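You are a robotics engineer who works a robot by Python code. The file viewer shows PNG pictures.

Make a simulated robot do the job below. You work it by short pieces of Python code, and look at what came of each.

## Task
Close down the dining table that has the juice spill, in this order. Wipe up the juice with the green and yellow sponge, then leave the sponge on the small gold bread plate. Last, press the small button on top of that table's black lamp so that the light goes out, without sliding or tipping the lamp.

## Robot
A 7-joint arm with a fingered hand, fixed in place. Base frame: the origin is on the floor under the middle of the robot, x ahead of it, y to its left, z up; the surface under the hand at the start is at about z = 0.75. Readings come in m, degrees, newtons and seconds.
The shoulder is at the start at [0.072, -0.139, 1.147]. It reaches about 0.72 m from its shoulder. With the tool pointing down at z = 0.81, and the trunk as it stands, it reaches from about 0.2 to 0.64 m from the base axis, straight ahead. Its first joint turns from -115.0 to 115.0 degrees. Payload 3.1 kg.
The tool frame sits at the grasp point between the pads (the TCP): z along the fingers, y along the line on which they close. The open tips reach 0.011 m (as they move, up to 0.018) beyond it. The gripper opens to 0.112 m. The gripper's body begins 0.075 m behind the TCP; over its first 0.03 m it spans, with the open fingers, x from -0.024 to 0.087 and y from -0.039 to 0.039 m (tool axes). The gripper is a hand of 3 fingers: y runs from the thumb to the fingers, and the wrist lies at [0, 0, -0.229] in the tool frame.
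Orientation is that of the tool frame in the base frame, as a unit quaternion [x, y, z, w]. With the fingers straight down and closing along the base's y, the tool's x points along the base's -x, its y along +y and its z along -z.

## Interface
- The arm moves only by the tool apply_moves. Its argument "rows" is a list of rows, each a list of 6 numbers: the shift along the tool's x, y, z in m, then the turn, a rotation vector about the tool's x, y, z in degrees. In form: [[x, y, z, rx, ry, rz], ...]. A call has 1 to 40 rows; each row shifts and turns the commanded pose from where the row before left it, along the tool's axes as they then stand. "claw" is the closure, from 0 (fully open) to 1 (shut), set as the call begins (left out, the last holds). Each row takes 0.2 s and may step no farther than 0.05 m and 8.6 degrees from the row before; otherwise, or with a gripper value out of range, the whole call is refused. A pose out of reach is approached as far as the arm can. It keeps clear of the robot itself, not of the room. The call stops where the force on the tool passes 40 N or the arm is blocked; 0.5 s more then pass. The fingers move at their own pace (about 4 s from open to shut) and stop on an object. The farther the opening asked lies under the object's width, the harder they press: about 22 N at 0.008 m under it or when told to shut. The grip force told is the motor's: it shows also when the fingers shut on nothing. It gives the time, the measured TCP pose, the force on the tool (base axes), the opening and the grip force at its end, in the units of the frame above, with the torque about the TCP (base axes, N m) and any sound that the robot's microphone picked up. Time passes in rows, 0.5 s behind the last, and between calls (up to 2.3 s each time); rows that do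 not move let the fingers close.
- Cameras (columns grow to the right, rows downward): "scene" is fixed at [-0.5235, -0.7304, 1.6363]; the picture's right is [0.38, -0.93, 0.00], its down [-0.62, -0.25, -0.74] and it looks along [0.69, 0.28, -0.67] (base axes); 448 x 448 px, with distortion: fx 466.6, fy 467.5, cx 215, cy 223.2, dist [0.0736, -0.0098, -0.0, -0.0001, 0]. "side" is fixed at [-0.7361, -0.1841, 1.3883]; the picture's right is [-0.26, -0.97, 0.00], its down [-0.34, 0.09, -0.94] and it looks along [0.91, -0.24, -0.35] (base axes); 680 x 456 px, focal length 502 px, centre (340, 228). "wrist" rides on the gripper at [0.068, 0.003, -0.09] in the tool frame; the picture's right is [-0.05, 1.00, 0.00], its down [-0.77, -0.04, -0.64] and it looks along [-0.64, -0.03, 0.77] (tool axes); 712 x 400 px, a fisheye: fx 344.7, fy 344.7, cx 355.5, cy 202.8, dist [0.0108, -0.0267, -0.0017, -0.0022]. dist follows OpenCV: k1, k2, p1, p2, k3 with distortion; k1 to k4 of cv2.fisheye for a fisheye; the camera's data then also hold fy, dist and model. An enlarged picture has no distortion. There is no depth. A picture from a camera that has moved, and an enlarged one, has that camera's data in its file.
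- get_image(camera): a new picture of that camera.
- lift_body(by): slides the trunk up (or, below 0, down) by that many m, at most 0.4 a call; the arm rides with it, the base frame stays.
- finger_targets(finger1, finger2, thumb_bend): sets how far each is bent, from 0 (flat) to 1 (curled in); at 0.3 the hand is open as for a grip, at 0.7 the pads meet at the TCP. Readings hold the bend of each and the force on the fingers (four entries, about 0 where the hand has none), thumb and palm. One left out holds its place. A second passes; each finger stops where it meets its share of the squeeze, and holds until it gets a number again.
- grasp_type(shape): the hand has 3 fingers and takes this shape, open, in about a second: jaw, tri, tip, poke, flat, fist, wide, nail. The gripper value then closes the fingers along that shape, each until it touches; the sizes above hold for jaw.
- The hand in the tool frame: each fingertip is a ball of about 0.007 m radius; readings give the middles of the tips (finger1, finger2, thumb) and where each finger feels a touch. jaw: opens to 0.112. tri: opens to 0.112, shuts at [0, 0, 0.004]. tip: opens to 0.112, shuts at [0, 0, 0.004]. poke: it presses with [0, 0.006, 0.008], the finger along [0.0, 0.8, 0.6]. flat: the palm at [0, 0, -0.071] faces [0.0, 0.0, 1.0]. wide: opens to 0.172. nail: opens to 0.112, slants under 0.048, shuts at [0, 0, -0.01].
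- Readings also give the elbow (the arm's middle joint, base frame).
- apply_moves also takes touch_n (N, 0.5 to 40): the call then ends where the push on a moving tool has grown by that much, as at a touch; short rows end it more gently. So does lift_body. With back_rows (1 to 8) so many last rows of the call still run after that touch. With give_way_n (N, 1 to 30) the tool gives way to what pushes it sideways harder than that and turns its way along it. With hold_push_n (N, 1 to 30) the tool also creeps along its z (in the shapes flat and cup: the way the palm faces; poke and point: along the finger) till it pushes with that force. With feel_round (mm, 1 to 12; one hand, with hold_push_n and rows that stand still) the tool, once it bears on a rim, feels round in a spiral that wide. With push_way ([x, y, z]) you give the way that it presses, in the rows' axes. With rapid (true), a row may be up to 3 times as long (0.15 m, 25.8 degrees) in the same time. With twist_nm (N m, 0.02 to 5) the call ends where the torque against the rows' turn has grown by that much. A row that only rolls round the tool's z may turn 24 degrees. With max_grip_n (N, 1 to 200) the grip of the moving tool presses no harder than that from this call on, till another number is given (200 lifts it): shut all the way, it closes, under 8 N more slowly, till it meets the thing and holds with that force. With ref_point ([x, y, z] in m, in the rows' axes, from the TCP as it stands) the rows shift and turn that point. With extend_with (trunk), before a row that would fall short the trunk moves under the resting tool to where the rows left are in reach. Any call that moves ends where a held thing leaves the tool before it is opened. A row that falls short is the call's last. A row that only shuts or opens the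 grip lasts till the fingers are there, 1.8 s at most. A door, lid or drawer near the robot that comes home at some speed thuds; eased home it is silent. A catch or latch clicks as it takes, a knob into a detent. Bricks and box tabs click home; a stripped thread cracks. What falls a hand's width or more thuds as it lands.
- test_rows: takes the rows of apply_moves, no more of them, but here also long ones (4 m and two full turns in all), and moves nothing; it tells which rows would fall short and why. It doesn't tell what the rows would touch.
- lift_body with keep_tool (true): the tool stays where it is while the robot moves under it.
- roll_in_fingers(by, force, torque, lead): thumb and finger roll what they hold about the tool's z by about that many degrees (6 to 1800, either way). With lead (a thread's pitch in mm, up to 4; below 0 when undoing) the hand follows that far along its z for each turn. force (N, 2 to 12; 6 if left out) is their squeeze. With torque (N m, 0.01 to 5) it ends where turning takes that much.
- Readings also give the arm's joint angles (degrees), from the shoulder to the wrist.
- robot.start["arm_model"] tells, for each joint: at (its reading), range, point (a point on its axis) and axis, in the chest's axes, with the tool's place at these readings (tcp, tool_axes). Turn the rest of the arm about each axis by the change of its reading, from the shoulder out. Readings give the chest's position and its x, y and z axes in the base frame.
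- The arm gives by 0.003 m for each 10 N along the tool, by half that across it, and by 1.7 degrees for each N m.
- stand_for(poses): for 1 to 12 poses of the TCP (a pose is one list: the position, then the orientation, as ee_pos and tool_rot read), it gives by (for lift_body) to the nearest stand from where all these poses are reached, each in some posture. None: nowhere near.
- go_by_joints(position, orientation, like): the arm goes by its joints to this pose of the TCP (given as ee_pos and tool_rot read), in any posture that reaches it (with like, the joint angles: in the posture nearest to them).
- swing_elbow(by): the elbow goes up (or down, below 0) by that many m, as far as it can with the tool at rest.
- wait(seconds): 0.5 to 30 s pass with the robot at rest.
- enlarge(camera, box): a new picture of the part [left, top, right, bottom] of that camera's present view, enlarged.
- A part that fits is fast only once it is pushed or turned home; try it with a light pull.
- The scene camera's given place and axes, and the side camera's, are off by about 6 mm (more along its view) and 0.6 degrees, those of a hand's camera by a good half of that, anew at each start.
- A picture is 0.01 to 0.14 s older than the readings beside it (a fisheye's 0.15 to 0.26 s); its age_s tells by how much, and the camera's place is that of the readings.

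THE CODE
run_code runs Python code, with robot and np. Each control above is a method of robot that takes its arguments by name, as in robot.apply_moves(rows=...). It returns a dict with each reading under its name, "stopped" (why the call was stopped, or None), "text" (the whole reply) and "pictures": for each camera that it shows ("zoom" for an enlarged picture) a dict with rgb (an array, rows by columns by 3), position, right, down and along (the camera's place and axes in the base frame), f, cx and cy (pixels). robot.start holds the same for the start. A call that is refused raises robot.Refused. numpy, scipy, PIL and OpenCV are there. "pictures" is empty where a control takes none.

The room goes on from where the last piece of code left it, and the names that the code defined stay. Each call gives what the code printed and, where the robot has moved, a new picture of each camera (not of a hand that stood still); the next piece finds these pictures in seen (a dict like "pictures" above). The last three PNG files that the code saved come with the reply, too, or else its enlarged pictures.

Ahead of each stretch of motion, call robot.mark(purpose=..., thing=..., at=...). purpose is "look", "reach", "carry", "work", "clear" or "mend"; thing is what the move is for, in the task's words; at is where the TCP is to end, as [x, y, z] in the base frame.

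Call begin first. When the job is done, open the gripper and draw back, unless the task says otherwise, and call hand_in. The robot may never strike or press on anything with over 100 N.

Request:
begin()

```text
The code runs in /workdir/runs/start0.
time_s: 0.0
ee_pos: [0.1606, -0.3893, 1.2921]
tool_rot: [0.001, 1.0, 0.0, 0.0]
ft_force: [-0.5, 0.4, -0.4]
wrist_torque: [-0.01, 0.01, 0.01]
gripper_width: 0.1122
gripper_force: 0.0
shape: jaw
bend: [0.3, 0.3, 0.3]
finger forces: [0.0, 0.0, 0.0, 0.1, 0.0, 0.1]
fingertips: [[0.0101, 0.0615, 0.0043], [-0.0092, 0.0625, 0.0052], [-0.0005, -0.063, 0.0037]]
joint angles: [85.1, -15.0, 9.8, 55.0, 0.0, 115.2, -160.0]
elbow: [0.0958, -0.2067, 1.3968]
trunk travel left (down, up): [-0.744, 0.246]
chest position: [0.0007, -0.002, 1.1666]
chest axes: [[1.0, -0.0004, 0.0004], [0.0004, 1.0, 0.0012], [-0.0004, -0.0012, 1.0]]
at 0 s; pictures: scene, wrist, side
```

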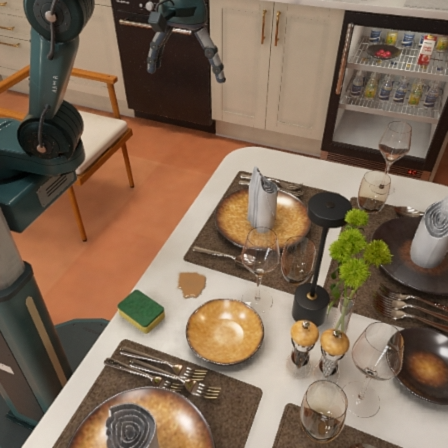

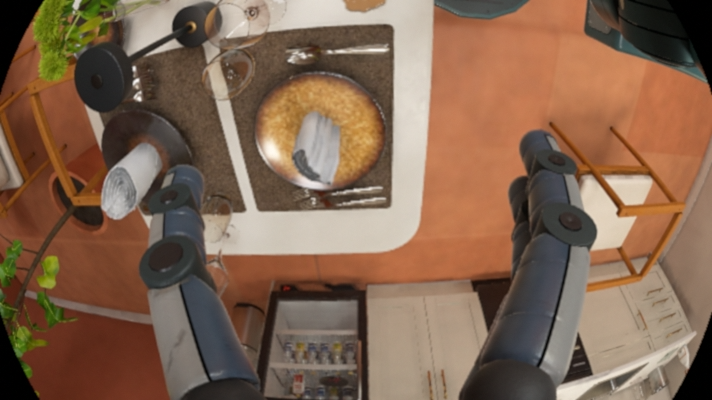

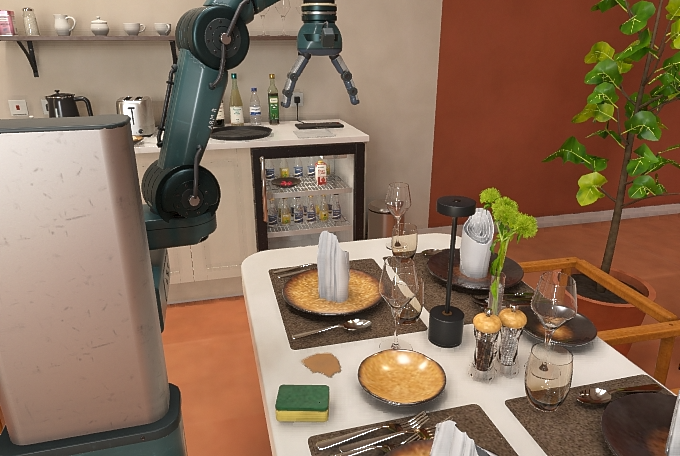

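```python
print(robot.start.keys())
print(robot.start['arm_model'])
for k,v in robot.start['pictures'].items():
    print(k,{a:b for a,b in v.items() if a!='rgb'})
from PIL import Image
Z={}
def zoom(cam,box,name):
    r=robot.enlarge(camera=cam,box=box)
    p=r['pictures']['zoom']; Z[name]=p
    Image.fromarray(p['rgb']).save(name+'.png')
    print(name,p['rgb'].shape,{a:b for a,b in p.items() if a!='rgb'})
    return p
zoom('scene',[100,240,280,400],'sc1')
zoom('side',[260,330,460,440],'si1')
zoom('scene',[270,180,390,330],'sc2')
```

```text
dict_keys(['stopped', 'text', 'time_s', 'ee_pos', 'tool_rot', 'ft_force', 'wrist_torque', 'gripper_width', 'gripper_force', 'shape', 'bend', 'finger forces', 'fingertips', 'joint angles', 'elbow', 'trunk travel left (down, up)', 'chest position', 'chest axes', 'pictures', 'arm_model'])
{'at': [85.06, -14.97, 9.76, 55.05, -0.01, 115.16, -160.04], 'range': [[-112.0, 112.0], [-135.0, 135.0], [-18.0, 155.0], [2.0, 147.0], [-164.0, 164.0], [-115.0, 115.0], [-172.0, 172.0]], 'point': [[0.0605, 0.0013, -0.0999], [0.0726, -0.1381, -0.0198], [0.0726, -0.1381, 0.0002], [0.0975, -0.2063, 0.2267], [0.1151, -0.2547, 0.288], [0.1627, -0.386, 0.3539], [0.1627, -0.3862, 0.2839]], 'axis': [[-0.0004, -0.0012, -1.0], [-0.0004, -0.0012, -1.0], [0.9402, 0.3405, -0.0008], [0.9402, 0.3405, -0.0008], [0.3083, -0.8503, 0.4266], [0.9403, 0.3405, -0.001], [-0.0004, -0.0019, -1.0]], 'slides': [False, False, False, False, False, False, False], 'tcp': [0.1626, -0.3865, 0.1252], 'tool_axes': [[-1.0, 0.001, 0.0004], [0.001, 1.0, -0.0019], [-0.0004, -0.0019, -1.0]]}
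scene {'position': array([-0.5235, -0.7304,  1.6363]), 'right': array([ 0.3758, -0.9267,  0.    ]), 'down': array([-0.6228, -0.2526, -0.7404]), 'along': array([ 0.6862,  0.2783, -0.6721]), 'f': 466.6, 'cx': 215.0, 'cy': 223.2, 'fy': 467.5, 'dist': array([ 0.0736, -0.0098, -0.    , -0.0001,  0.    ]), 'model': 'radial', 'age_s': 0.04}
wrist {'position': array([ 0.0945, -0.3871,  1.3813]), 'right': array([4.810e-02, 9.988e-01, 2.000e-04]), 'down': array([ 0.7709, -0.0372,  0.6359]), 'along': array([ 0.6352, -0.0303, -0.7717]), 'f': 344.7, 'cx': 355.5, 'cy': 202.8, 'fy': 344.7, 'dist': array([ 0.0108, -0.0267, -0.0017, -0.0022]), 'model': 'fisheye', 'age_s': 0.169}
side {'position': array([-0.7361, -0.1841,  1.3883]), 'right': array([-0.2552, -0.9669,  0.    ]), 'down': array([-0.3369,  0.0889, -0.9373]), 'along': array([ 0.9063, -0.2392, -0.3484]), 'f': 502.1, 'cx': 340.0, 'cy': 228.0, 'age_s': 0.037}
sc1 (448, 448, 3) {'position': array([-0.5235, -0.7304,  1.6363]), 'right': array([ 0.3758, -0.9267,  0.    ]), 'down': array([-0.6228, -0.2526, -0.7404]), 'along': array([ 0.6862,  0.2783, -0.6721]), 'f': 1165.3, 'cx': 285.8, 'cy': -15.1, 'age_s': 0.04}
si1 (456, 680, 3) {'position': array([-0.7361, -0.1841,  1.3883]), 'right': array([-0.2552, -0.9669,  0.    ]), 'down': array([-0.3369,  0.0889, -0.9373]), 'along': array([ 0.9063, -0.2392, -0.3484]), 'f': 1707.0, 'cx': 272.0, 'cy': -305.8, 'age_s': 0.037}
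sc2 (448, 448, 3) {'position': array([-0.5235, -0.7304,  1.6363]), 'right': array([ 0.3758, -0.9267,  0.    ]), 'down': array([-0.6228, -0.2526, -0.7404]), 'along': array([ 0.6862,  0.2783, -0.6721]), 'f': 1402.1, 'cx': -118.6, 'cy': 129.2, 'age_s': 0.04}
at 0 s; pictures: sc1.png, si1.png, sc2.png
```

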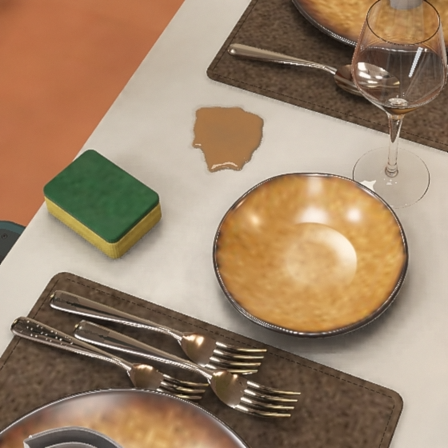

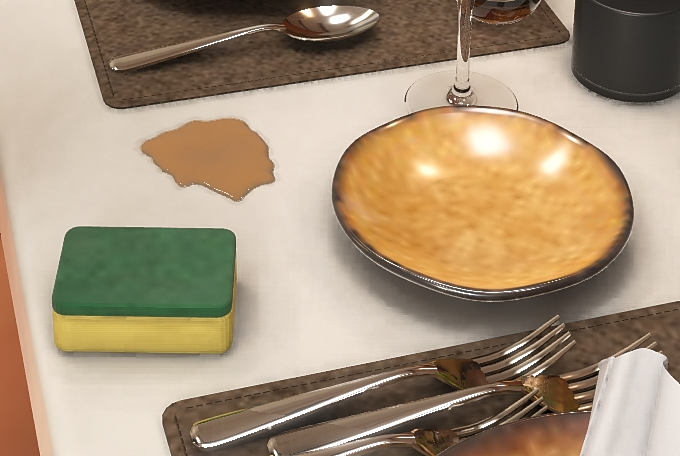

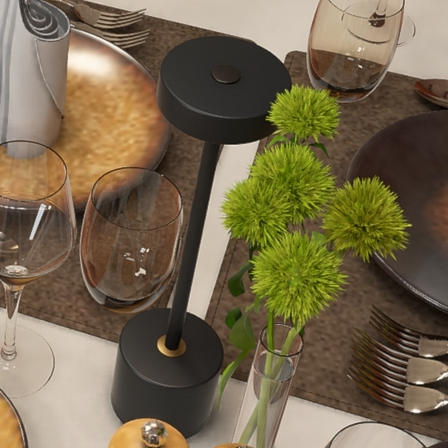

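```python
zoom('side',[410,175,510,245],'si2')
zoom('scene',[105,270,185,350],'sc3')
zoom('side',[262,365,362,435],'si3')
```

```text
si2 (456, 680, 3) {'position': array([-0.7361, -0.1841,  1.3883]), 'right': array([-0.2552, -0.9669,  0.    ]), 'down': array([-0.3369,  0.0889, -0.9373]), 'along': array([ 0.9063, -0.2392, -0.3484]), 'f': 3270.5, 'cx': -441.7, 'cy': 345.3, 'age_s': 0.037}
sc3 (448, 448, 3) {'position': array([-0.5235, -0.7304,  1.6363]), 'right': array([ 0.3758, -0.9267,  0.    ]), 'down': array([-0.6228, -0.2526, -0.7404]), 'along': array([ 0.6862,  0.2783, -0.6721]), 'f': 2624.1, 'cx': 615.5, 'cy': -260.6, 'age_s': 0.04}
si3 (456, 680, 3) {'position': array([-0.7361, -0.1841,  1.3883]), 'right': array([-0.2552, -0.9669,  0.    ]), 'down': array([-0.3369,  0.0889, -0.9373]), 'along': array([ 0.9063, -0.2392, -0.3484]), 'f': 3270.5, 'cx': 522.4, 'cy': -892.5, 'age_s': 0.037}
at 0 s; pictures: si2.png, sc3.png, si3.png
```

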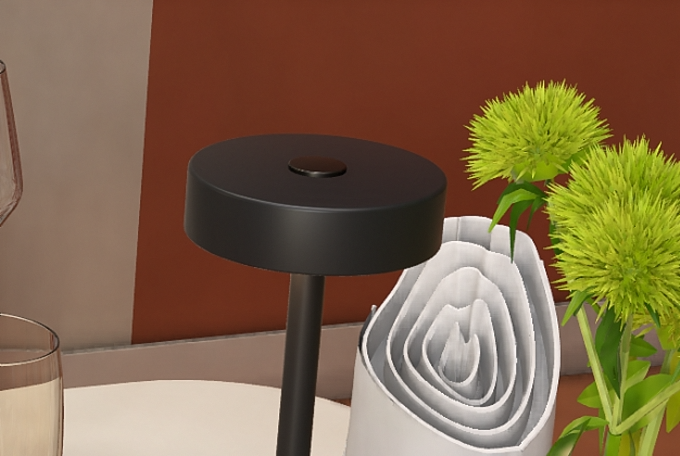

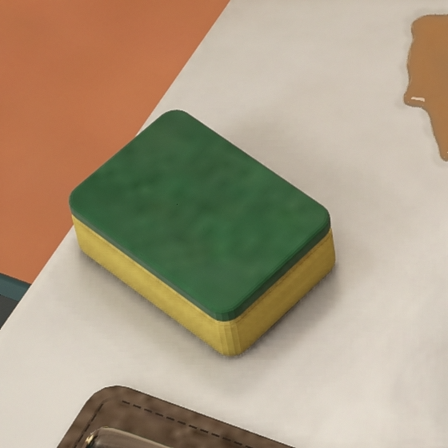

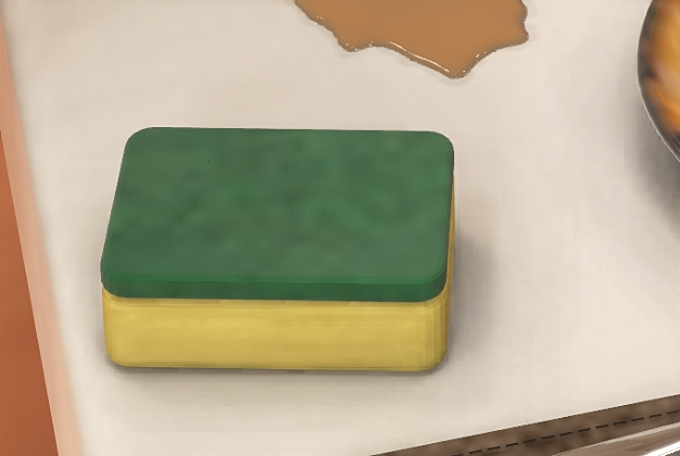

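```python
zoom('wrist',[50,0,250,130],'w1')
zoom('wrist',[270,0,470,112],'w2')
zoom('scene',[155,245,235,325],'sc4')
```

```text
w1 (712, 712, 3) {'position': array([ 0.0945, -0.3871,  1.3813]), 'right': array([4.810e-02, 9.988e-01, 2.000e-04]), 'down': array([ 0.7709, -0.0372,  0.6359]), 'along': array([ 0.6352, -0.0303, -0.7717]), 'f': 539.1, 'cx': 884.8, 'cy': 709.2, 'age_s': 0.169}
w2 (712, 712, 3) {'position': array([ 0.0945, -0.3871,  1.3813]), 'right': array([4.810e-02, 9.988e-01, 2.000e-04]), 'down': array([ 0.7709, -0.0372,  0.6359]), 'along': array([ 0.6352, -0.0303, -0.7717]), 'f': 1042.9, 'cx': 300.4, 'cy': 860.9, 'age_s': 0.169}
sc4 (448, 448, 3) {'position': array([-0.5235, -0.7304,  1.6363]), 'right': array([ 0.3758, -0.9267,  0.    ]), 'down': array([-0.6228, -0.2526, -0.7404]), 'along': array([ 0.6862,  0.2783, -0.6721]), 'f': 2615.9, 'cx': 335.9, 'cy': -120.7, 'age_s': 0.04}
at 0 s; pictures: w1.png, w2.png, sc4.png
```

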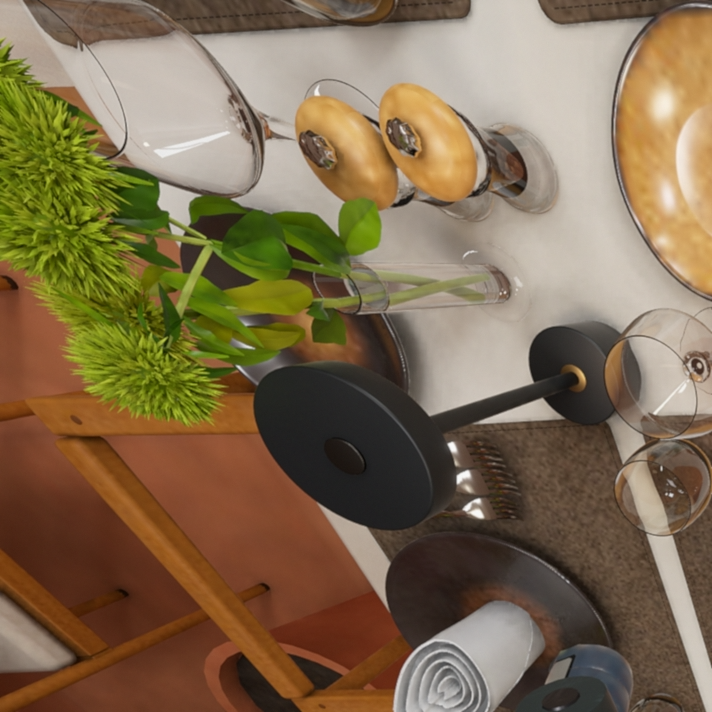

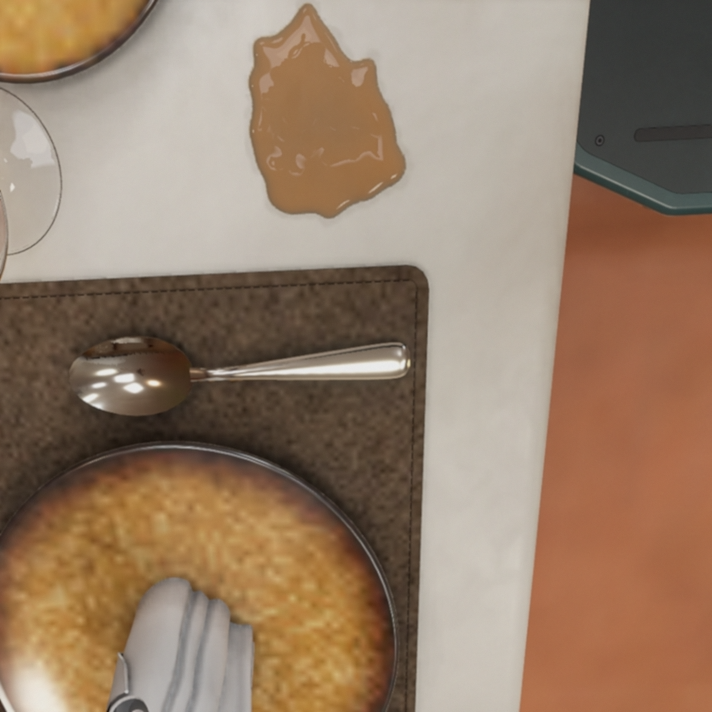

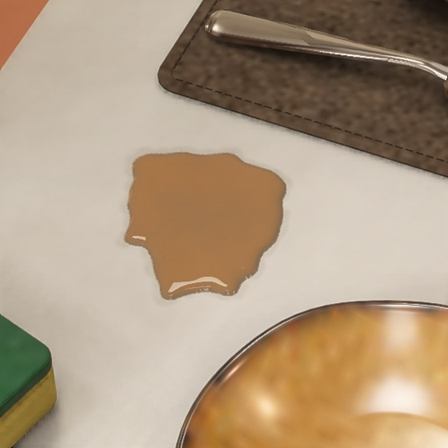

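```python
import cv2
from scipy.spatial.transform import Rotation as Rot
np.set_printoptions(precision=4,suppress=True)
def ray(p,u,v):
    f=p['f'];fy=p.get('fy',f)
    x=(u-p['cx'])/f;y=(v-p['cy'])/fy
    if p.get('model')=='fisheye':
        K=np.array([[f,0,p['cx']],[0,fy,p['cy']],[0,0,1.]])
        x,y=cv2.fisheye.undistortPoints(np.array([[[u,v]]],float),K,np.array(p['dist'],float))[0,0]
    elif p.get('model')=='radial':
        K=np.array([[f,0,p['cx']],[0,fy,p['cy']],[0,0,1.]])
        x,y=cv2.undistortPoints(np.array([[[u,v]]],float),K,np.array(p['dist'],float))[0,0]
    d=np.array(p['along'])+x*np.array(p['right'])+y*np.array(p['down'])
    return np.array(p['position']),d/np.linalg.norm(d)
def onz(p,u,v,z):
    o,d=ray(p,u,v);return o+d*(z-o[2])/d[2]
def tri(obs):
    A=np.zeros((3,3));b=np.zeros(3);rs=[]
    for p,u,v in obs:
        if isinstance(p,str):p=Z[p]
        o,d=ray(p,u,v);M=np.eye(3)-np.outer(d,d);A+=M;b+=M@o;rs.append((o,M))
    x=np.linalg.solve(A,b)
    return x,np.array([np.linalg.norm(M@(x-o)) for o,M in rs])
def proj(p,X):
    d=np.atleast_2d(X)-p['position'];c=np.c_[d@p['right'],d@p['down'],d@p['along']]
    f=p['f'];fy=p.get('fy',f);K=np.array([[f,0,p['cx']],[0,fy,p['cy']],[0,0,1.]])
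    if p.get('model')=='fisheye':
        return cv2.fisheye.projectPoints(c[None].astype(float),np.zeros(3),np.zeros(3),K,np.array(p['dist'],float))[0][0]
    return cv2.projectPoints(c,np.zeros(3),np.zeros(3),K,np.array(p.get('dist',np.zeros(5)),float))[0][:,0]
print('button',tri([('si2',318,164),('sc2',227,73),('w1',344,456)]))
print('button2',tri([('si2',318,164),('sc2',227,73)]))
print('button3',tri([('si2',318,164),('w1',344,456)]))
print('spill tip',tri([('si3',458,78),('sc4',165,299),('w2',308,4)]))
print('spill nub',tri([('si3',350,51),('sc4',126,239),('w2',371,60)]))
print('spoon end',tri([('si1',111,65),('sc4',207,22),('w2',410,360)]))
for n,u,v in [('si3',458,78),('sc4',165,299),('w2',308,4),('si3',350,51),('sc4',126,239),('w2',371,60)]:
    print(n,onz(Z[n],u,v,.75))
print('sponge top corners')
for a,b in [((130,125),(176,104)),((456,131),(336,213)),((446,285),(229,316)),((98,277),(65,205))]:
    print(tri([('si3',*a),('sc3',*b)]))
print('bottom',tri([('si3',443,375),('sc3',233,361)]),tri([('si3',107,368),('sc3',75,252)]))
```

```text
button (array([ 0.1624, -0.6744,  1.0817]), array([0.0037, 0.0067, 0.0052]))
button2 (array([ 0.1771, -0.6783,  1.0759]), array([0.0004, 0.0004]))
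button3 (array([ 0.1572, -0.6686,  1.083 ]), array([0.001, 0.001]))
spill tip (array([ 0.1016, -0.3874,  0.7442]), array([0.0041, 0.0103, 0.0073]))
spill nub (array([ 0.1244, -0.3576,  0.7443]), array([0.0046, 0.0109, 0.0075]))
spoon end (array([ 0.2593, -0.3369,  0.748 ]), array([0.0034, 0.0097, 0.0072]))
si3 [ 0.0905 -0.3815  0.75  ]
sc4 [ 0.106  -0.3961  0.75  ]
w2 [ 0.0955 -0.3834  0.75  ]
si3 [ 0.1124 -0.3518  0.75  ]
sc4 [ 0.1297 -0.3663  0.75  ]
w2 [ 0.1178 -0.3541  0.75  ]
sponge top corners
(array([ 0.0856, -0.2783,  0.7566]), array([0.0002, 0.0002]))
(array([ 0.0553, -0.3713,  0.7601]), array([0.0017, 0.0017]))
(array([-0.005 , -0.3534,  0.7567]), array([0.0021, 0.0021]))
(array([ 0.0223, -0.2603,  0.7546]), array([0.0006, 0.0006]))
bottom (array([-0.0056, -0.3521,  0.7259]), array([0.002, 0.002])) (array([ 0.021 , -0.2611,  0.7238]), array([0.0003, 0.0003]))
at 0 s; pictures: none, as the robot has not moved
```

```python
zoom('scene',[135,0,245,110],'scf')
zoom('side',[265,45,385,125],'sif')
zoom('wrist',[130,100,600,400],'wf')
```

```text
scf (448, 448, 3) {'position': array([-0.5235, -0.7304,  1.6363]), 'right': array([ 0.3758, -0.9267,  0.    ]), 'down': array([-0.6228, -0.2526, -0.7404]), 'along': array([ 0.6862,  0.2783, -0.6721]), 'f': 1911.1, 'cx': 325.5, 'cy': 902.9, 'age_s': 0.04}
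sif (456, 680, 3) {'position': array([-0.7361, -0.1841,  1.3883]), 'right': array([-0.2552, -0.9669,  0.    ]), 'down': array([-0.3369,  0.0889, -0.9373]), 'along': array([ 0.9063, -0.2392, -0.3484]), 'f': 2845.0, 'cx': 425.0, 'cy': 1038.3, 'age_s': 0.037}
wf (712, 712, 3) {'position': array([ 0.0945, -0.3871,  1.3813]), 'right': array([0.0481, 0.9988, 0.0002]), 'down': array([ 0.7709, -0.0372,  0.6359]), 'along': array([ 0.6352, -0.0303, -0.7717]), 'f': 368.5, 'cx': 333.2, 'cy': 272.7, 'age_s': 0.169}
at 0 s; pictures: scf.png, sif.png, wf.png
```

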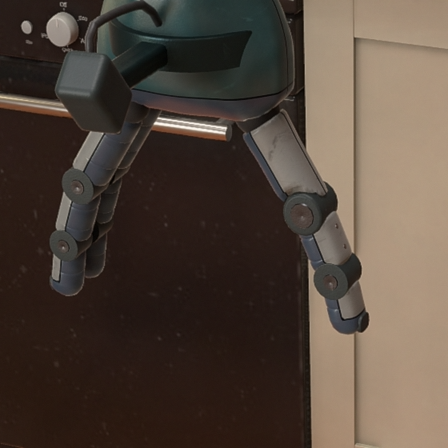

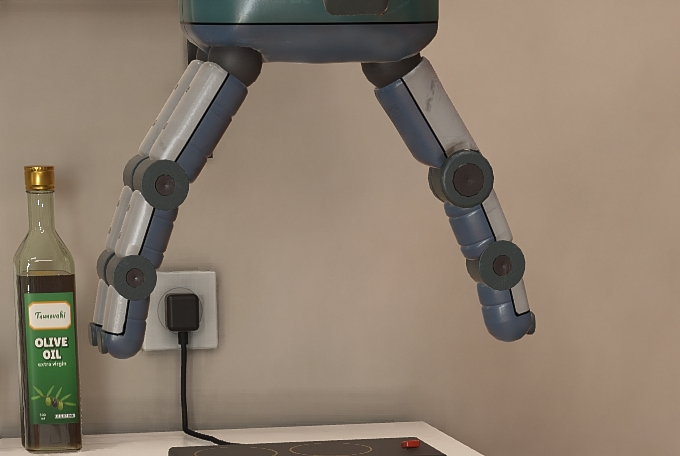

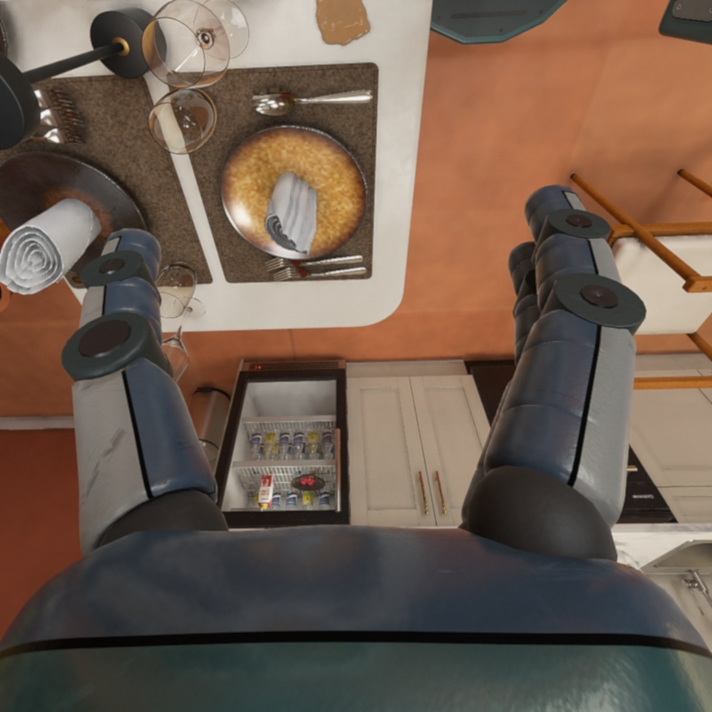

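```python
zoom('scene',[230,220,370,380],'sc5')
zoom('side',[350,240,560,400],'si5')
zoom('wrist',[180,0,400,60],'w3')
```

```text
sc5 (448, 448, 3) {'position': array([-0.5235, -0.7304,  1.6363]), 'right': array([ 0.3758, -0.9267,  0.    ]), 'down': array([-0.6228, -0.2526, -0.7404]), 'along': array([ 0.6862,  0.2783, -0.6721]), 'f': 1319.5, 'cx': -14.6, 'cy': 9.0, 'age_s': 0.04}
si5 (456, 680, 3) {'position': array([-0.7361, -0.1841,  1.3883]), 'right': array([-0.2552, -0.9669,  0.    ]), 'down': array([-0.3369,  0.0889, -0.9373]), 'along': array([ 0.9063, -0.2392, -0.3484]), 'f': 1430.9, 'cx': 12.2, 'cy': -34.2, 'age_s': 0.037}
w3 (712, 712, 3) {'position': array([ 0.0945, -0.3871,  1.3813]), 'right': array([0.0481, 0.9988, 0.0002]), 'down': array([ 0.7709, -0.0372,  0.6359]), 'along': array([ 0.6352, -0.0303, -0.7717]), 'f': 894.3, 'cx': 580.0, 'cy': 888.7, 'age_s': 0.169}
at 0 s; pictures: sc5.png, si5.png, w3.png
```

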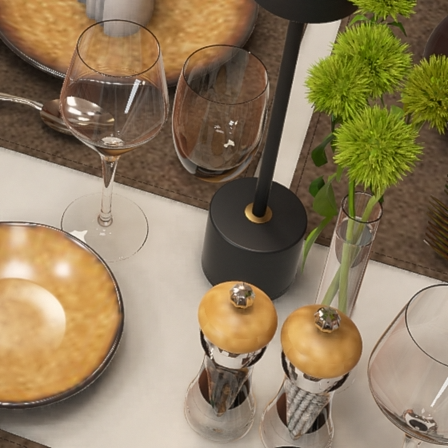

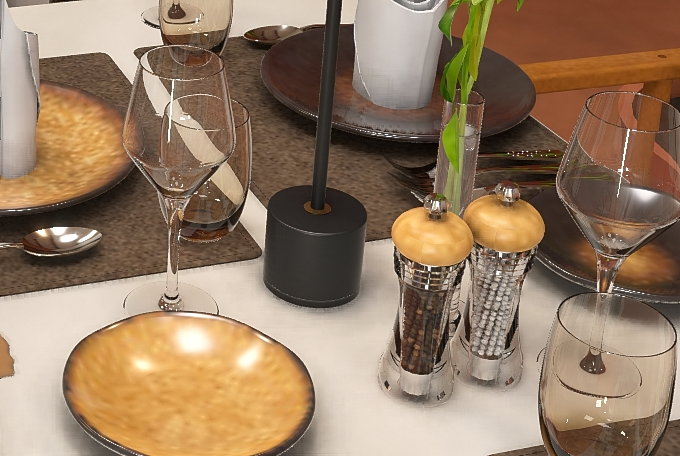

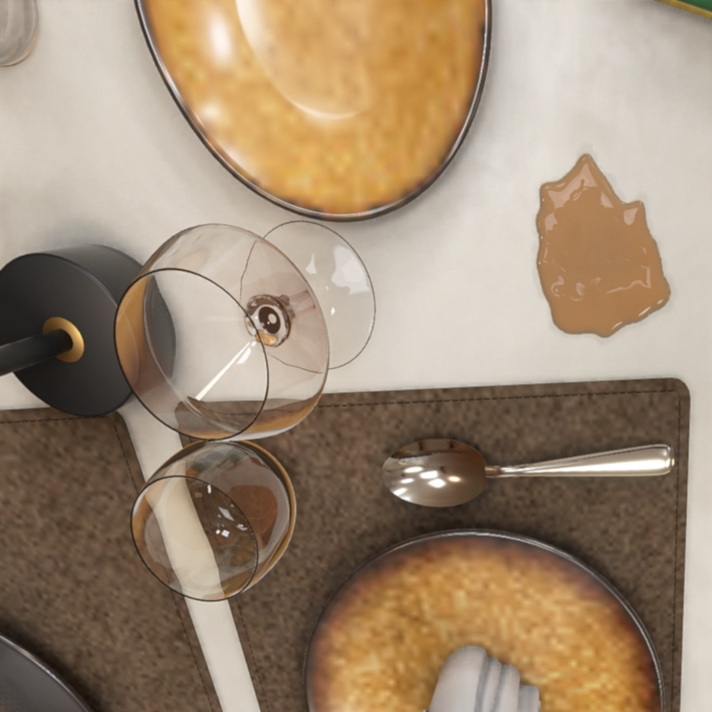

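```python
from scipy.optimize import least_squares
def cam_of(n): return 'scene' if n.startswith('sc') else 'side' if n.startswith('si') else 'wrist'
CI={'scene':0,'side':1,'wrist':2}
def corr(p,c):
    B=np.c_[p['right'],p['down'],p['along']]
    B2=B@Rot.from_rotvec(c[3:]).as_matrix()
    q=dict(p);q['position']=np.array(p['position'])+B@c[:3];q['right'],q['down'],q['along']=B2.T
    return q
ties={
 'button':[('si2',318,164),('sc2',227,73),('w1',344,456)],
 'tip':[('si3',458,78),('sc4',165,299),('w2',308,4)],
 'nub':[('si3',350,51),('sc4',126,239),('w2',371,60)],
 'c3':[('si3',527,40),('sc4',236,294),('w2',256,40)],
 'c4':[('si1',141,148),('sc4',134,157),('w2',405,170)],
 'spoon':[('si1',111,65),('sc4',207,22),('w2',410,360)],
 'mill1':[('si5',436,204),('sc5',241,293),('w1',400,135)],
 'mill2':[('si5',507,191),('sc5',327,317),('w1',316,148)],
 'ring':[('si5',318,207),('sc2',171,346),('w3',62,340)],
 'wfoot':[('si5',171,303),('sc5',105,227),('w3',307,295)],
 'matc':[('si1',111,105),('sc4',160,84),('w2',423,270)],
 'sp1':[('si3',130,125),('sc3',176,104)],
 'sp2':[('si3',456,131),('sc3',336,213)],
 'sp3':[('si3',446,285),('sc3',229,316)],
 'sp4':[('si3',98,277),('sc3',65,205)],
}
R0=Rot.from_quat(robot.start['tool_rot']).as_matrix();P0=np.array(robot.start['ee_pos'])
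ft=[P0+R0@np.array(t) for t in robot.start['fingertips']]
known=[(ft[0],'sif',122,336),(ft[2],'sif',507,320),(ft[0],'scf',67,279),(ft[2],'scf',346,317)]
for X,n,u,v in known: print(n,proj(Z[n],X),u,v)
print(proj(Z['wf'],np.array(ft)))
flat=['tip','nub','c3','c4']
def BA(zprior=(0.75,0.005)):
    names=list(ties)
    x0=np.r_[np.zeros(18),0.75,np.concatenate([tri(ties[k])[0] for k in names])]
    def res(x):
        C=x[:18].reshape(3,6);zt=x[18];X=x[19:].reshape(-1,3);r=[]
        for i,s in enumerate([1,1,.55]):
            r+=list(C[i]/(s*np.r_[.004,.004,.007,[np.radians(.45)]*3]))
        r.append((zt-zprior[0])/zprior[1])
        def e(Xk,n,u,v,s):
            o,d=ray(corr(Z[n],C[CI[cam_of(n)]]),u,v);w=Xk-o;return list((w-d*(w@d))/s)
        for k,Xk in zip(names,X):
            for n,u,v in ties[k]: r+=e(Xk,n,u,v,.001)
            if k in flat:r.append((Xk[2]-zt)/.0007)
        for Xk,n,u,v in known:r+=e(Xk,n,u,v,.0012)
        return np.array(r)
    s=least_squares(res,x0,x_scale=.01)
    C=s.x[:18].reshape(3,6)
    print('cost',s.cost,'zt',s.x[18]);print(np.c_[C[:,:3],np.degrees(C[:,3:])])
    cov=np.linalg.inv(s.jac.T@s.jac);sd=np.sqrt(np.diag(cov))
    for i,k in enumerate(names):print(k,s.x[19+3*i:22+3*i],sd[19+3*i:22+3*i], tri([(corr(Z[n],C[CI[cam_of(n)]]),u,v) for n,u,v in ties[k]])[1])
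    return C,dict(zip(names,s.x[19:].reshape(-1,3)))
C,PT=BA()
def Zc(n):return corr(Z[n],C[CI[cam_of(n)]])
```

```text
sif [[140.2861 330.1243]] 122 336
sif [[519.805  313.2091]] 507 320
scf [[ 42.5121 280.2875]] 67 279
scf [[324.303  318.1125]] 346 317
[[548.4814 208.7441]
 [530.9351 259.915 ]
 [136.2362 255.5142]]
cost 16.985408175710685 zt 0.7520352341700685
[[-0.0033  0.004  -0.0067  0.0757 -0.4285  0.0393]
 [ 0.0018 -0.0031  0.0068  0.0304  0.1663 -0.013 ]
 [-0.0018  0.0004  0.0012  0.0189 -0.1424 -0.154 ]]
button [ 0.1581 -0.6717  1.0852] [0.0023 0.0017 0.002 ] [0.0002 0.0005 0.0006]
tip [ 0.096  -0.3876  0.752 ] [0.0027 0.0021 0.0031] [0.0004 0.0003 0.0002]
nub [ 0.1185 -0.3581  0.7521] [0.0027 0.0021 0.0031] [0.0008 0.0009 0.0002]
c3 [ 0.1089 -0.4136  0.752 ] [0.0027 0.0021 0.0031] [0.0002 0.0013 0.0011]
c4 [ 0.1632 -0.3411  0.7521] [0.0028 0.0021 0.0031] [0.001  0.0011 0.0003]
spoon [ 0.2506 -0.3377  0.7577] [0.0032 0.0021 0.0035] [0.0006 0.0009 0.0006]
mill1 [ 0.0196 -0.6845  0.902 ] [0.0025 0.0022 0.0026] [0.0007 0.0007 0.0004]
mill2 [ 0.0226 -0.7411  0.9017] [0.0025 0.0024 0.0027] [0.0003 0.0005 0.0003]
ring [ 0.1596 -0.6729  0.8224] [0.0028 0.0023 0.0031] [0.0004 0.0006 0.0004]
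wfoot [ 0.1519 -0.5522  0.759 ] [0.0028 0.0022 0.0033] [0.0019 0.0017 0.0007]
matc [ 0.2083 -0.3315  0.7545] [0.003  0.0021 0.0034] [0.001  0.001  0.0003]
sp1 [ 0.0595 -0.2813  0.7821] [0.003  0.0022 0.0034] [0.0002 0.0002]
sp2 [ 0.0317 -0.3712  0.7838] [0.0029 0.0021 0.0032] [0.0007 0.0007]
sp3 [-0.027  -0.3538  0.7808] [0.0029 0.0022 0.0033] [0.0008 0.0008]
sp4 [-0.0022 -0.2639  0.7806] [0.003  0.0022 0.0034] [0.0013 0.0013]
at 0 s; pictures: none, as the robot has not moved
```

```python
def ortho(p,z,x0,x1,y0,y1,res=0.0005):
    # image: up = +x, left = +y
    xs=np.arange(x1,x0,-res);ys=np.arange(y1,y0,-res)
    X,Y=np.meshgrid(xs,ys,indexing='ij');P=np.c_[X.ravel(),Y.ravel(),np.full(X.size,z)]
    d=P-p['position'];c=np.c_[d@p['right'],d@p['down'],d@p['along']]
    if 'dist' in p: uv=proj(p,P)
    else: uv=np.c_[p['f']*c[:,0]/c[:,2]+p['cx'],p['f']*c[:,1]/c[:,2]+p['cy']]
    uv=uv.reshape(X.shape+(2,)).astype(np.float32)
    return cv2.remap(np.ascontiguousarray(p['rgb']),uv[...,0],uv[...,1],cv2.INTER_LINEAR)
def grid(im,x0,x1,y0,y1,res=0.0005,step=.05):
    im=im.copy()
    for x in np.arange(np.ceil(x0/step)*step,x1,step):
        r=int(round((x1-x)/res));cv2.line(im,(0,r),(im.shape[1],r),(0,0,255),1);cv2.putText(im,'%.2f'%x,(2,r-2),0,.4,(0,0,255))
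    for y in np.arange(np.ceil(y0/step)*step,y1,step):
        c=int(round((y1-y)/res));cv2.line(im,(c,0),(c,im.shape[0]),(0,0,255),1);cv2.putText(im,'%.2f'%y,(c+2,12),0,.4,(0,0,255))
    return im
B=(-.12,.28,-.65,-.22)
Image.fromarray(grid(ortho(Zc('sc1'),.752,*B),*B)).save('o1.png')
Image.fromarray(grid(ortho(Zc('w3'),.752,*B),*B)).save('o2.png')
# plate rim fit
rim={'sc1':[(213,255),(408,258),(312,173),(312,335),(240,197),(380,197),(240,308),(382,310)],
     'si1':[(333,192),(633,210),(470,107),(495,300),(380,127),(575,132),(380,264),(600,268)],
     'w3':[(345,220),(492,20),(137,0),(200,140),(450,160),(260,196)]}
def f(x):
    return [np.hypot(*(onz(Zc(n),u,v,x[2])[:2]-x[:2]))-x[3] for n in rim for u,v in rim[n]]
s=least_squares(f,[.03,-.52,.78,.08]);print('plate',s.x,np.round(s.fun,4))
print('wine rim',tri([(Zc('sc5'),117,51),(Zc('si5'),181,62),(Zc('w3'),192,354)]))
print('tumbler rim',tri([(Zc('sc5'),225,75),(Zc('si5'),205,110),(Zc('w3'),195,538)]))
for n,uv in [('flowerA',[('si2',537,130),('sc2',303,112),('w1',150,360)])]:
    print(n,tri([(Zc(a),u,v) for a,u,v in uv]))
sc=corr(robot.start['pictures']['scene'],C[0]);si=corr(robot.start['pictures']['side'],C[1])
print('napkin top',tri([(sc,256,168),(si,326,232)]))
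print('near napkin',tri([(sc,128,410),(si,447,424)]))
```

```text
plate [ 0.0326 -0.5163  0.7777  0.0858] [-0.0002 -0.0003 -0.0006 -0.0018  0.0001  0.0004 -0.002  -0.0011 -0.0006
 -0.0001  0.0012  0.004  -0.0006  0.0024  0.0012 -0.     -0.0007  0.
 -0.001   0.0001 -0.0008  0.0003]
wine rim (array([ 0.1508, -0.55  ,  0.9638]), array([0.0012, 0.0012, 0.0004]))
tumbler rim (array([ 0.2526, -0.615 ,  0.8687]), array([0.0014, 0.0015, 0.0006]))
flowerA (array([ 0.114 , -0.7193,  1.1033]), array([0.0023, 0.0033, 0.0053]))
napkin top (array([ 0.4023, -0.454 ,  0.9474]), array([0.0005, 0.0005]))
near napkin (array([-0.2539, -0.462 ,  0.9158]), array([0.0012, 0.0012]))
at 0 s; pictures: o1.png, o2.png
```

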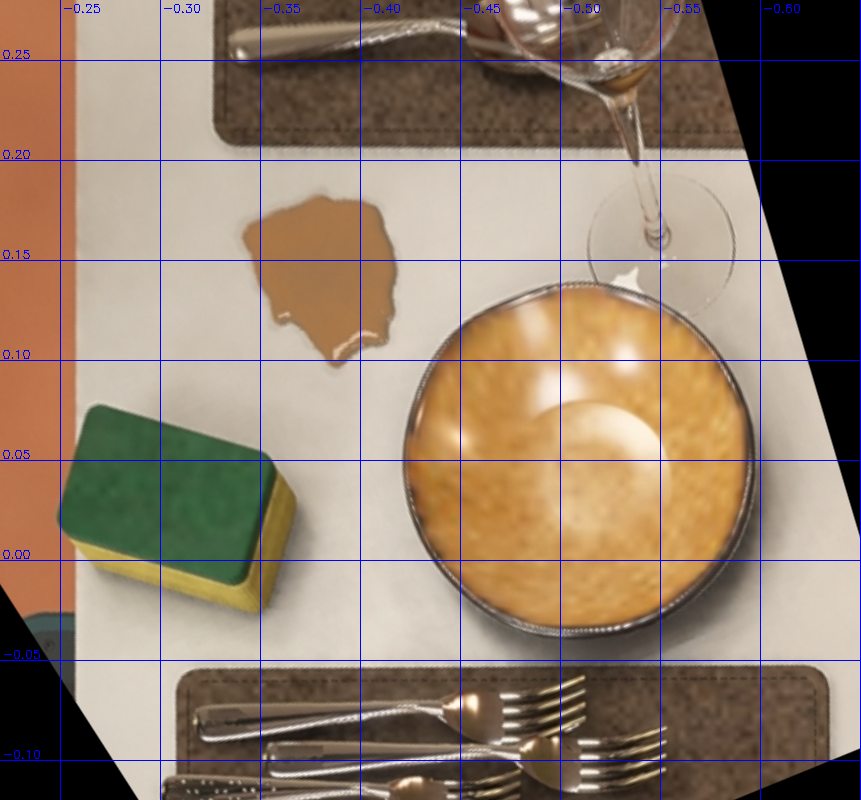

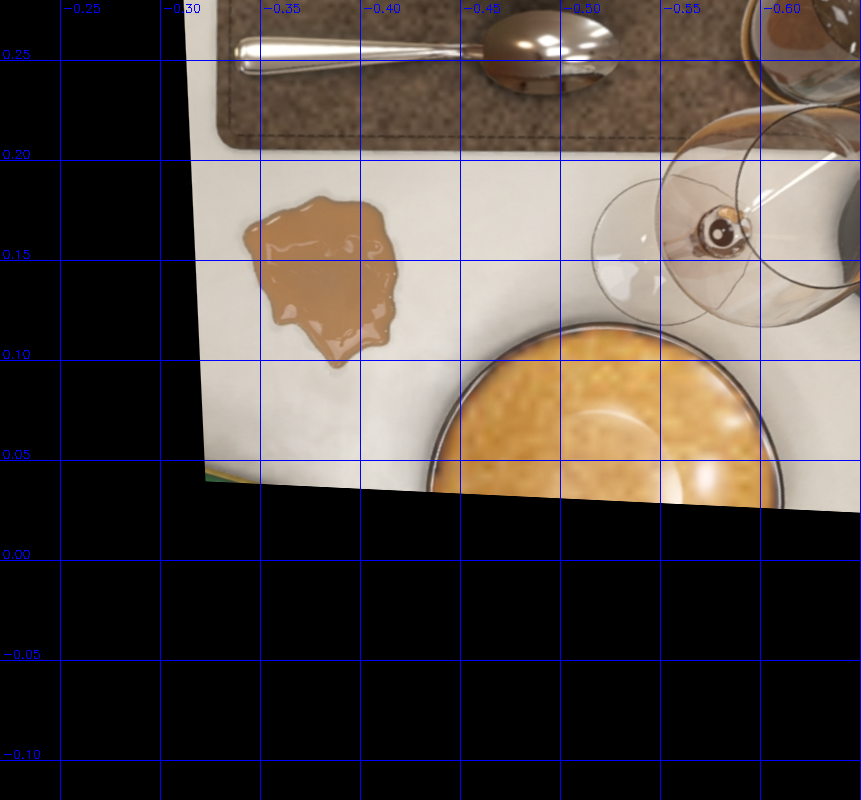

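```python
B=(-.05,.09,-.39,-.25)
a=grid(ortho(Zc('sc3'),.782,*B,res=.00025),*B,res=.00025,step=.02);b=grid(ortho(Zc('si3'),.782,*B,res=.00025),*B,res=.00025,step=.02)
Image.fromarray(np.hstack([a,b])).save('o1.png')
from scipy.spatial.transform import Slerp
from scipy.interpolate import CubicSpline, PchipInterpolator
last=robot.start
def pose(r=None):
    r=r or last
    return np.array(r['ee_pos']),Rot.from_quat(r['tool_rot'])
def Rdown(deg):  # deg: heading of the tool's x in the base frame
    a=np.radians(deg);x=np.array([np.cos(a),np.sin(a),0]);z=np.array([0,0,-1.])
    return Rot.from_matrix(np.c_[x,np.cross(z,x),z])
def torows(P,Rs,p0,r0):
    rows=[]
    for p,r in zip(P,Rs):
        rows.append([float(v) for v in np.r_[r0.inv().apply(p-p0),(r0.inv()*r).as_rotvec(degrees=True)]]);p0,r0=p,r
    return rows
def bez(ctrl,t):
    c=[np.array(q,float)[None]*np.ones((len(t),1)) for q in ctrl]
    while len(c)>1:c=[(1-t)[:,None]*a+t[:,None]*b for a,b in zip(c[:-1],c[1:])]
    return c[0]
def path(ctrl,r1,start=None,step=.04,astep=7.5,rspan=(0,1),nmin=3):
    p0,r0=start or pose()
    t=np.linspace(0,1,400);Q=bez([p0]+list(ctrl),t);s=np.r_[0,np.cumsum(np.linalg.norm(np.diff(Q,axis=0),axis=1))]
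    sl=Slerp([0,1],Rot.concatenate([r0,r1]))
    for n in range(nmin,41):
        v=np.minimum(1,np.minimum(np.arange(1,n+1),np.arange(n,0,-1))/3.);u=np.cumsum(v)/v.sum()
        P=np.c_[[np.interp(u*s[-1],s,Q[:,k]) for k in range(3)]].T
        Rs=sl(np.clip((u-rspan[0])/(rspan[1]-rspan[0]),0,1))
        rows=torows(P,Rs,p0,r0);A=np.array(rows)
        if np.linalg.norm(A[:,:3],axis=1).max()<=step and np.linalg.norm(A[:,3:],axis=1).max()<=astep:break
    return rows
def do(r):
    global last
    last=r;print(r['text']);return r
rows=path([(0.06,-0.34,1.15),(0.0155,-0.3175,1.02),(0.0155,-0.3175,0.86)],Rdown(74),rspan=(0,.9))
print(len(rows))
print(robot.test_rows(rows=rows+[[0,0,.085,0,0,0]])['text'])
q=lambda d:list(Rdown(d).as_quat())
print(robot.stand_for(poses=[[.0155,-.3175,.775]+q(74),[.17,-.38,.772]+q(90),[.033,-.516,.79]+q(90)])['text'])
```

```text
18
every row is in reach
fingertips at the last pose, as now bent (base frame): [[0.079, -0.324, 0.77], [0.074, -0.343, 0.77], [-0.044, -0.3, 0.771]]
by: -0.1
at 0 s; pictures: scene, wrist, side, o1.png
```

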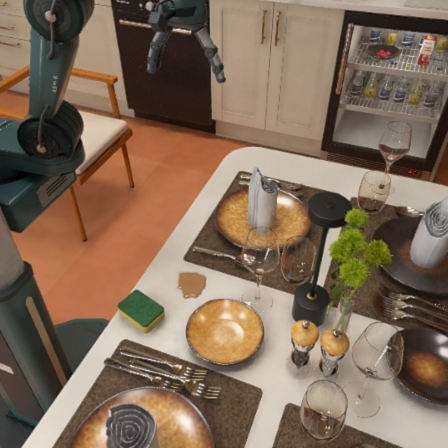

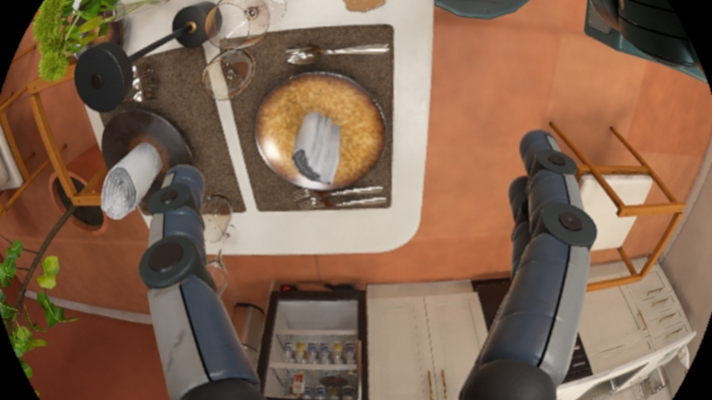

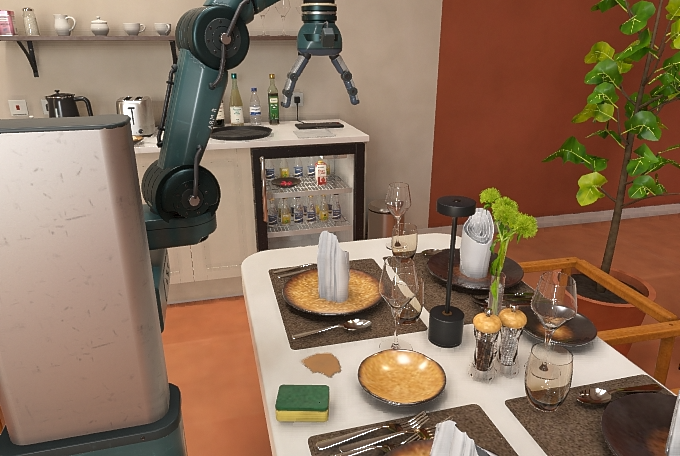

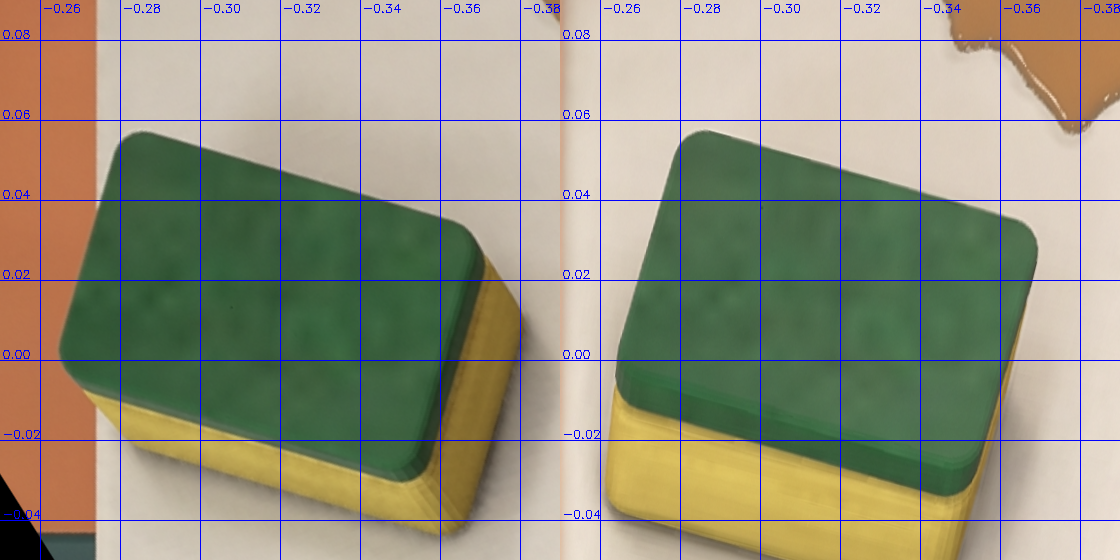

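```python
for P in ([.0155,-.3175,.775]+q(74),[.17,-.38,.772]+q(90),[.033,-.516,.785]+q(90),[.033,-.516,.83]+q(90)):
    print(P[:3],robot.stand_for(poses=[P])['text'])
p0,r0=pose()
W=[((.0155,-.3175,.95),74),((.0155,-.3175,.775),74),((.0155,-.3175,.80),74),((.1,-.38,.8),90),((.1,-.38,.772),90),((.17,-.38,.772),90),((.1,-.38,.772),90),((.1,-.38,.83),90),((.033,-.516,.83),90),((.033,-.516,.785),90)]
rr=torows([np.array(w[0]) for w in W],[Rdown(w[1]) for w in W],p0,r0)
print(robot.test_rows(rows=rr)['text'])
# poke poses: finger (0,.8,.6) straight down
def Rpoke(head,tilt=53.13):
    a=np.radians(head);h=np.array([np.cos(a),np.sin(a),0]);t=np.radians(tilt)
    z=h*np.sin(t)+np.array([0,0,-1])*np.cos(t);y=-h*np.cos(t)+np.array([0,0,-1])*np.sin(t)
    return Rot.from_matrix(np.c_[np.cross(y,z),y,z])
for tilt in (53.13,40,30,20,0):
    print(tilt,robot.stand_for(poses=[[.158,-.672,1.09]+list(Rpoke(-80,tilt).as_quat()),[.158,-.672,1.14]+list(Rpoke(-80,tilt).as_quat())])['text'])
```

```text
[0.0155, -0.3175, 0.775] by: 0.0
[0.17, -0.38, 0.772] by: 0.0
[0.033, -0.516, 0.785] by: -0.1
[0.033, -0.516, 0.83] by: 0.0
every row is in reach
fingertips at the last pose, as now bent (base frame): [[0.097, -0.505, 0.78], [0.097, -0.525, 0.78], [-0.028, -0.515, 0.781]]
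53.13 by: 0.0
40 by: 0.1
30 by: 0.2
20 by: None
0 by: None
at 0 s; pictures: scene, wrist, side
```

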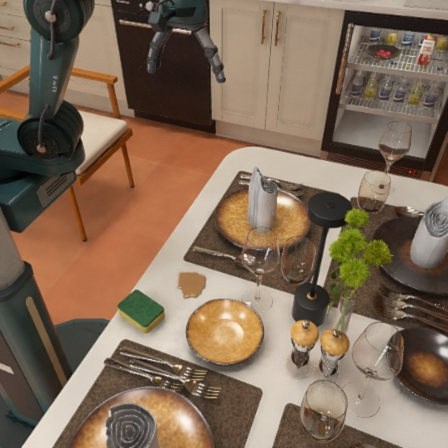

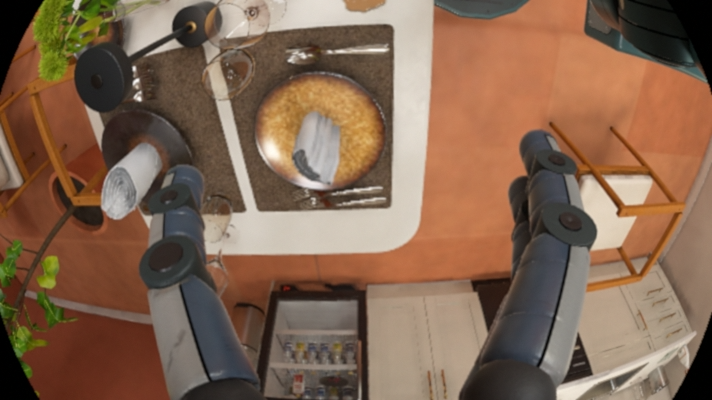

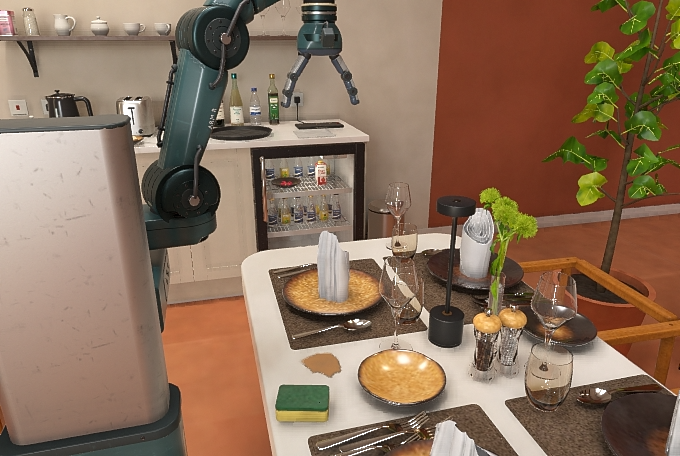

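```python
robot.mark(purpose='reach',thing='green and yellow sponge',at=[0.0155,-0.317,0.777])
rows=path([(0.06,-0.34,1.15),(0.0155,-0.317,1.0),(0.0155,-0.317,0.835)],Rdown(74),rspan=(0,.9))
r=do(robot.apply_moves(rows=rows,claw=0.15))
```

```text
time_s: 4.6
ee_pos: [0.0188, -0.3166, 0.8332]
tool_rot: [0.798, 0.602, 0.002, 0.002]
ft_force: [-0.5, 0.9, -0.9]
wrist_torque: [-0.06, -0.09, 0.02]
gripper_width: 0.0936
gripper_force: 0.0
shape: jaw
bend: [0.36, 0.36, 0.37]
finger forces: [0.0, 0.0, 0.0, 0.0, 0.0, 0.0]
fingertips: [[0.0102, 0.0531, 0.0039], [-0.0102, 0.054, 0.0045], [0.0005, -0.0549, 0.0029]]
joint angles: [62.7, 56.1, 50.5, 134.2, -2.6, -4.6, -100.2]
elbow: [0.0279, -0.3016, 1.2909]
joints allow a turn about the tool's z of: [360.0, -80.0]
trunk travel left (down, up): [-0.744, 0.246]
chest position: [-0.0006, -0.0023, 1.1679]
chest axes: [[1.0, 0.0001, 0.0014], [-0.0001, 1.0, 0.0018], [-0.0014, -0.0018, 1.0]]
at 5 s; pictures: scene, wrist, side
```

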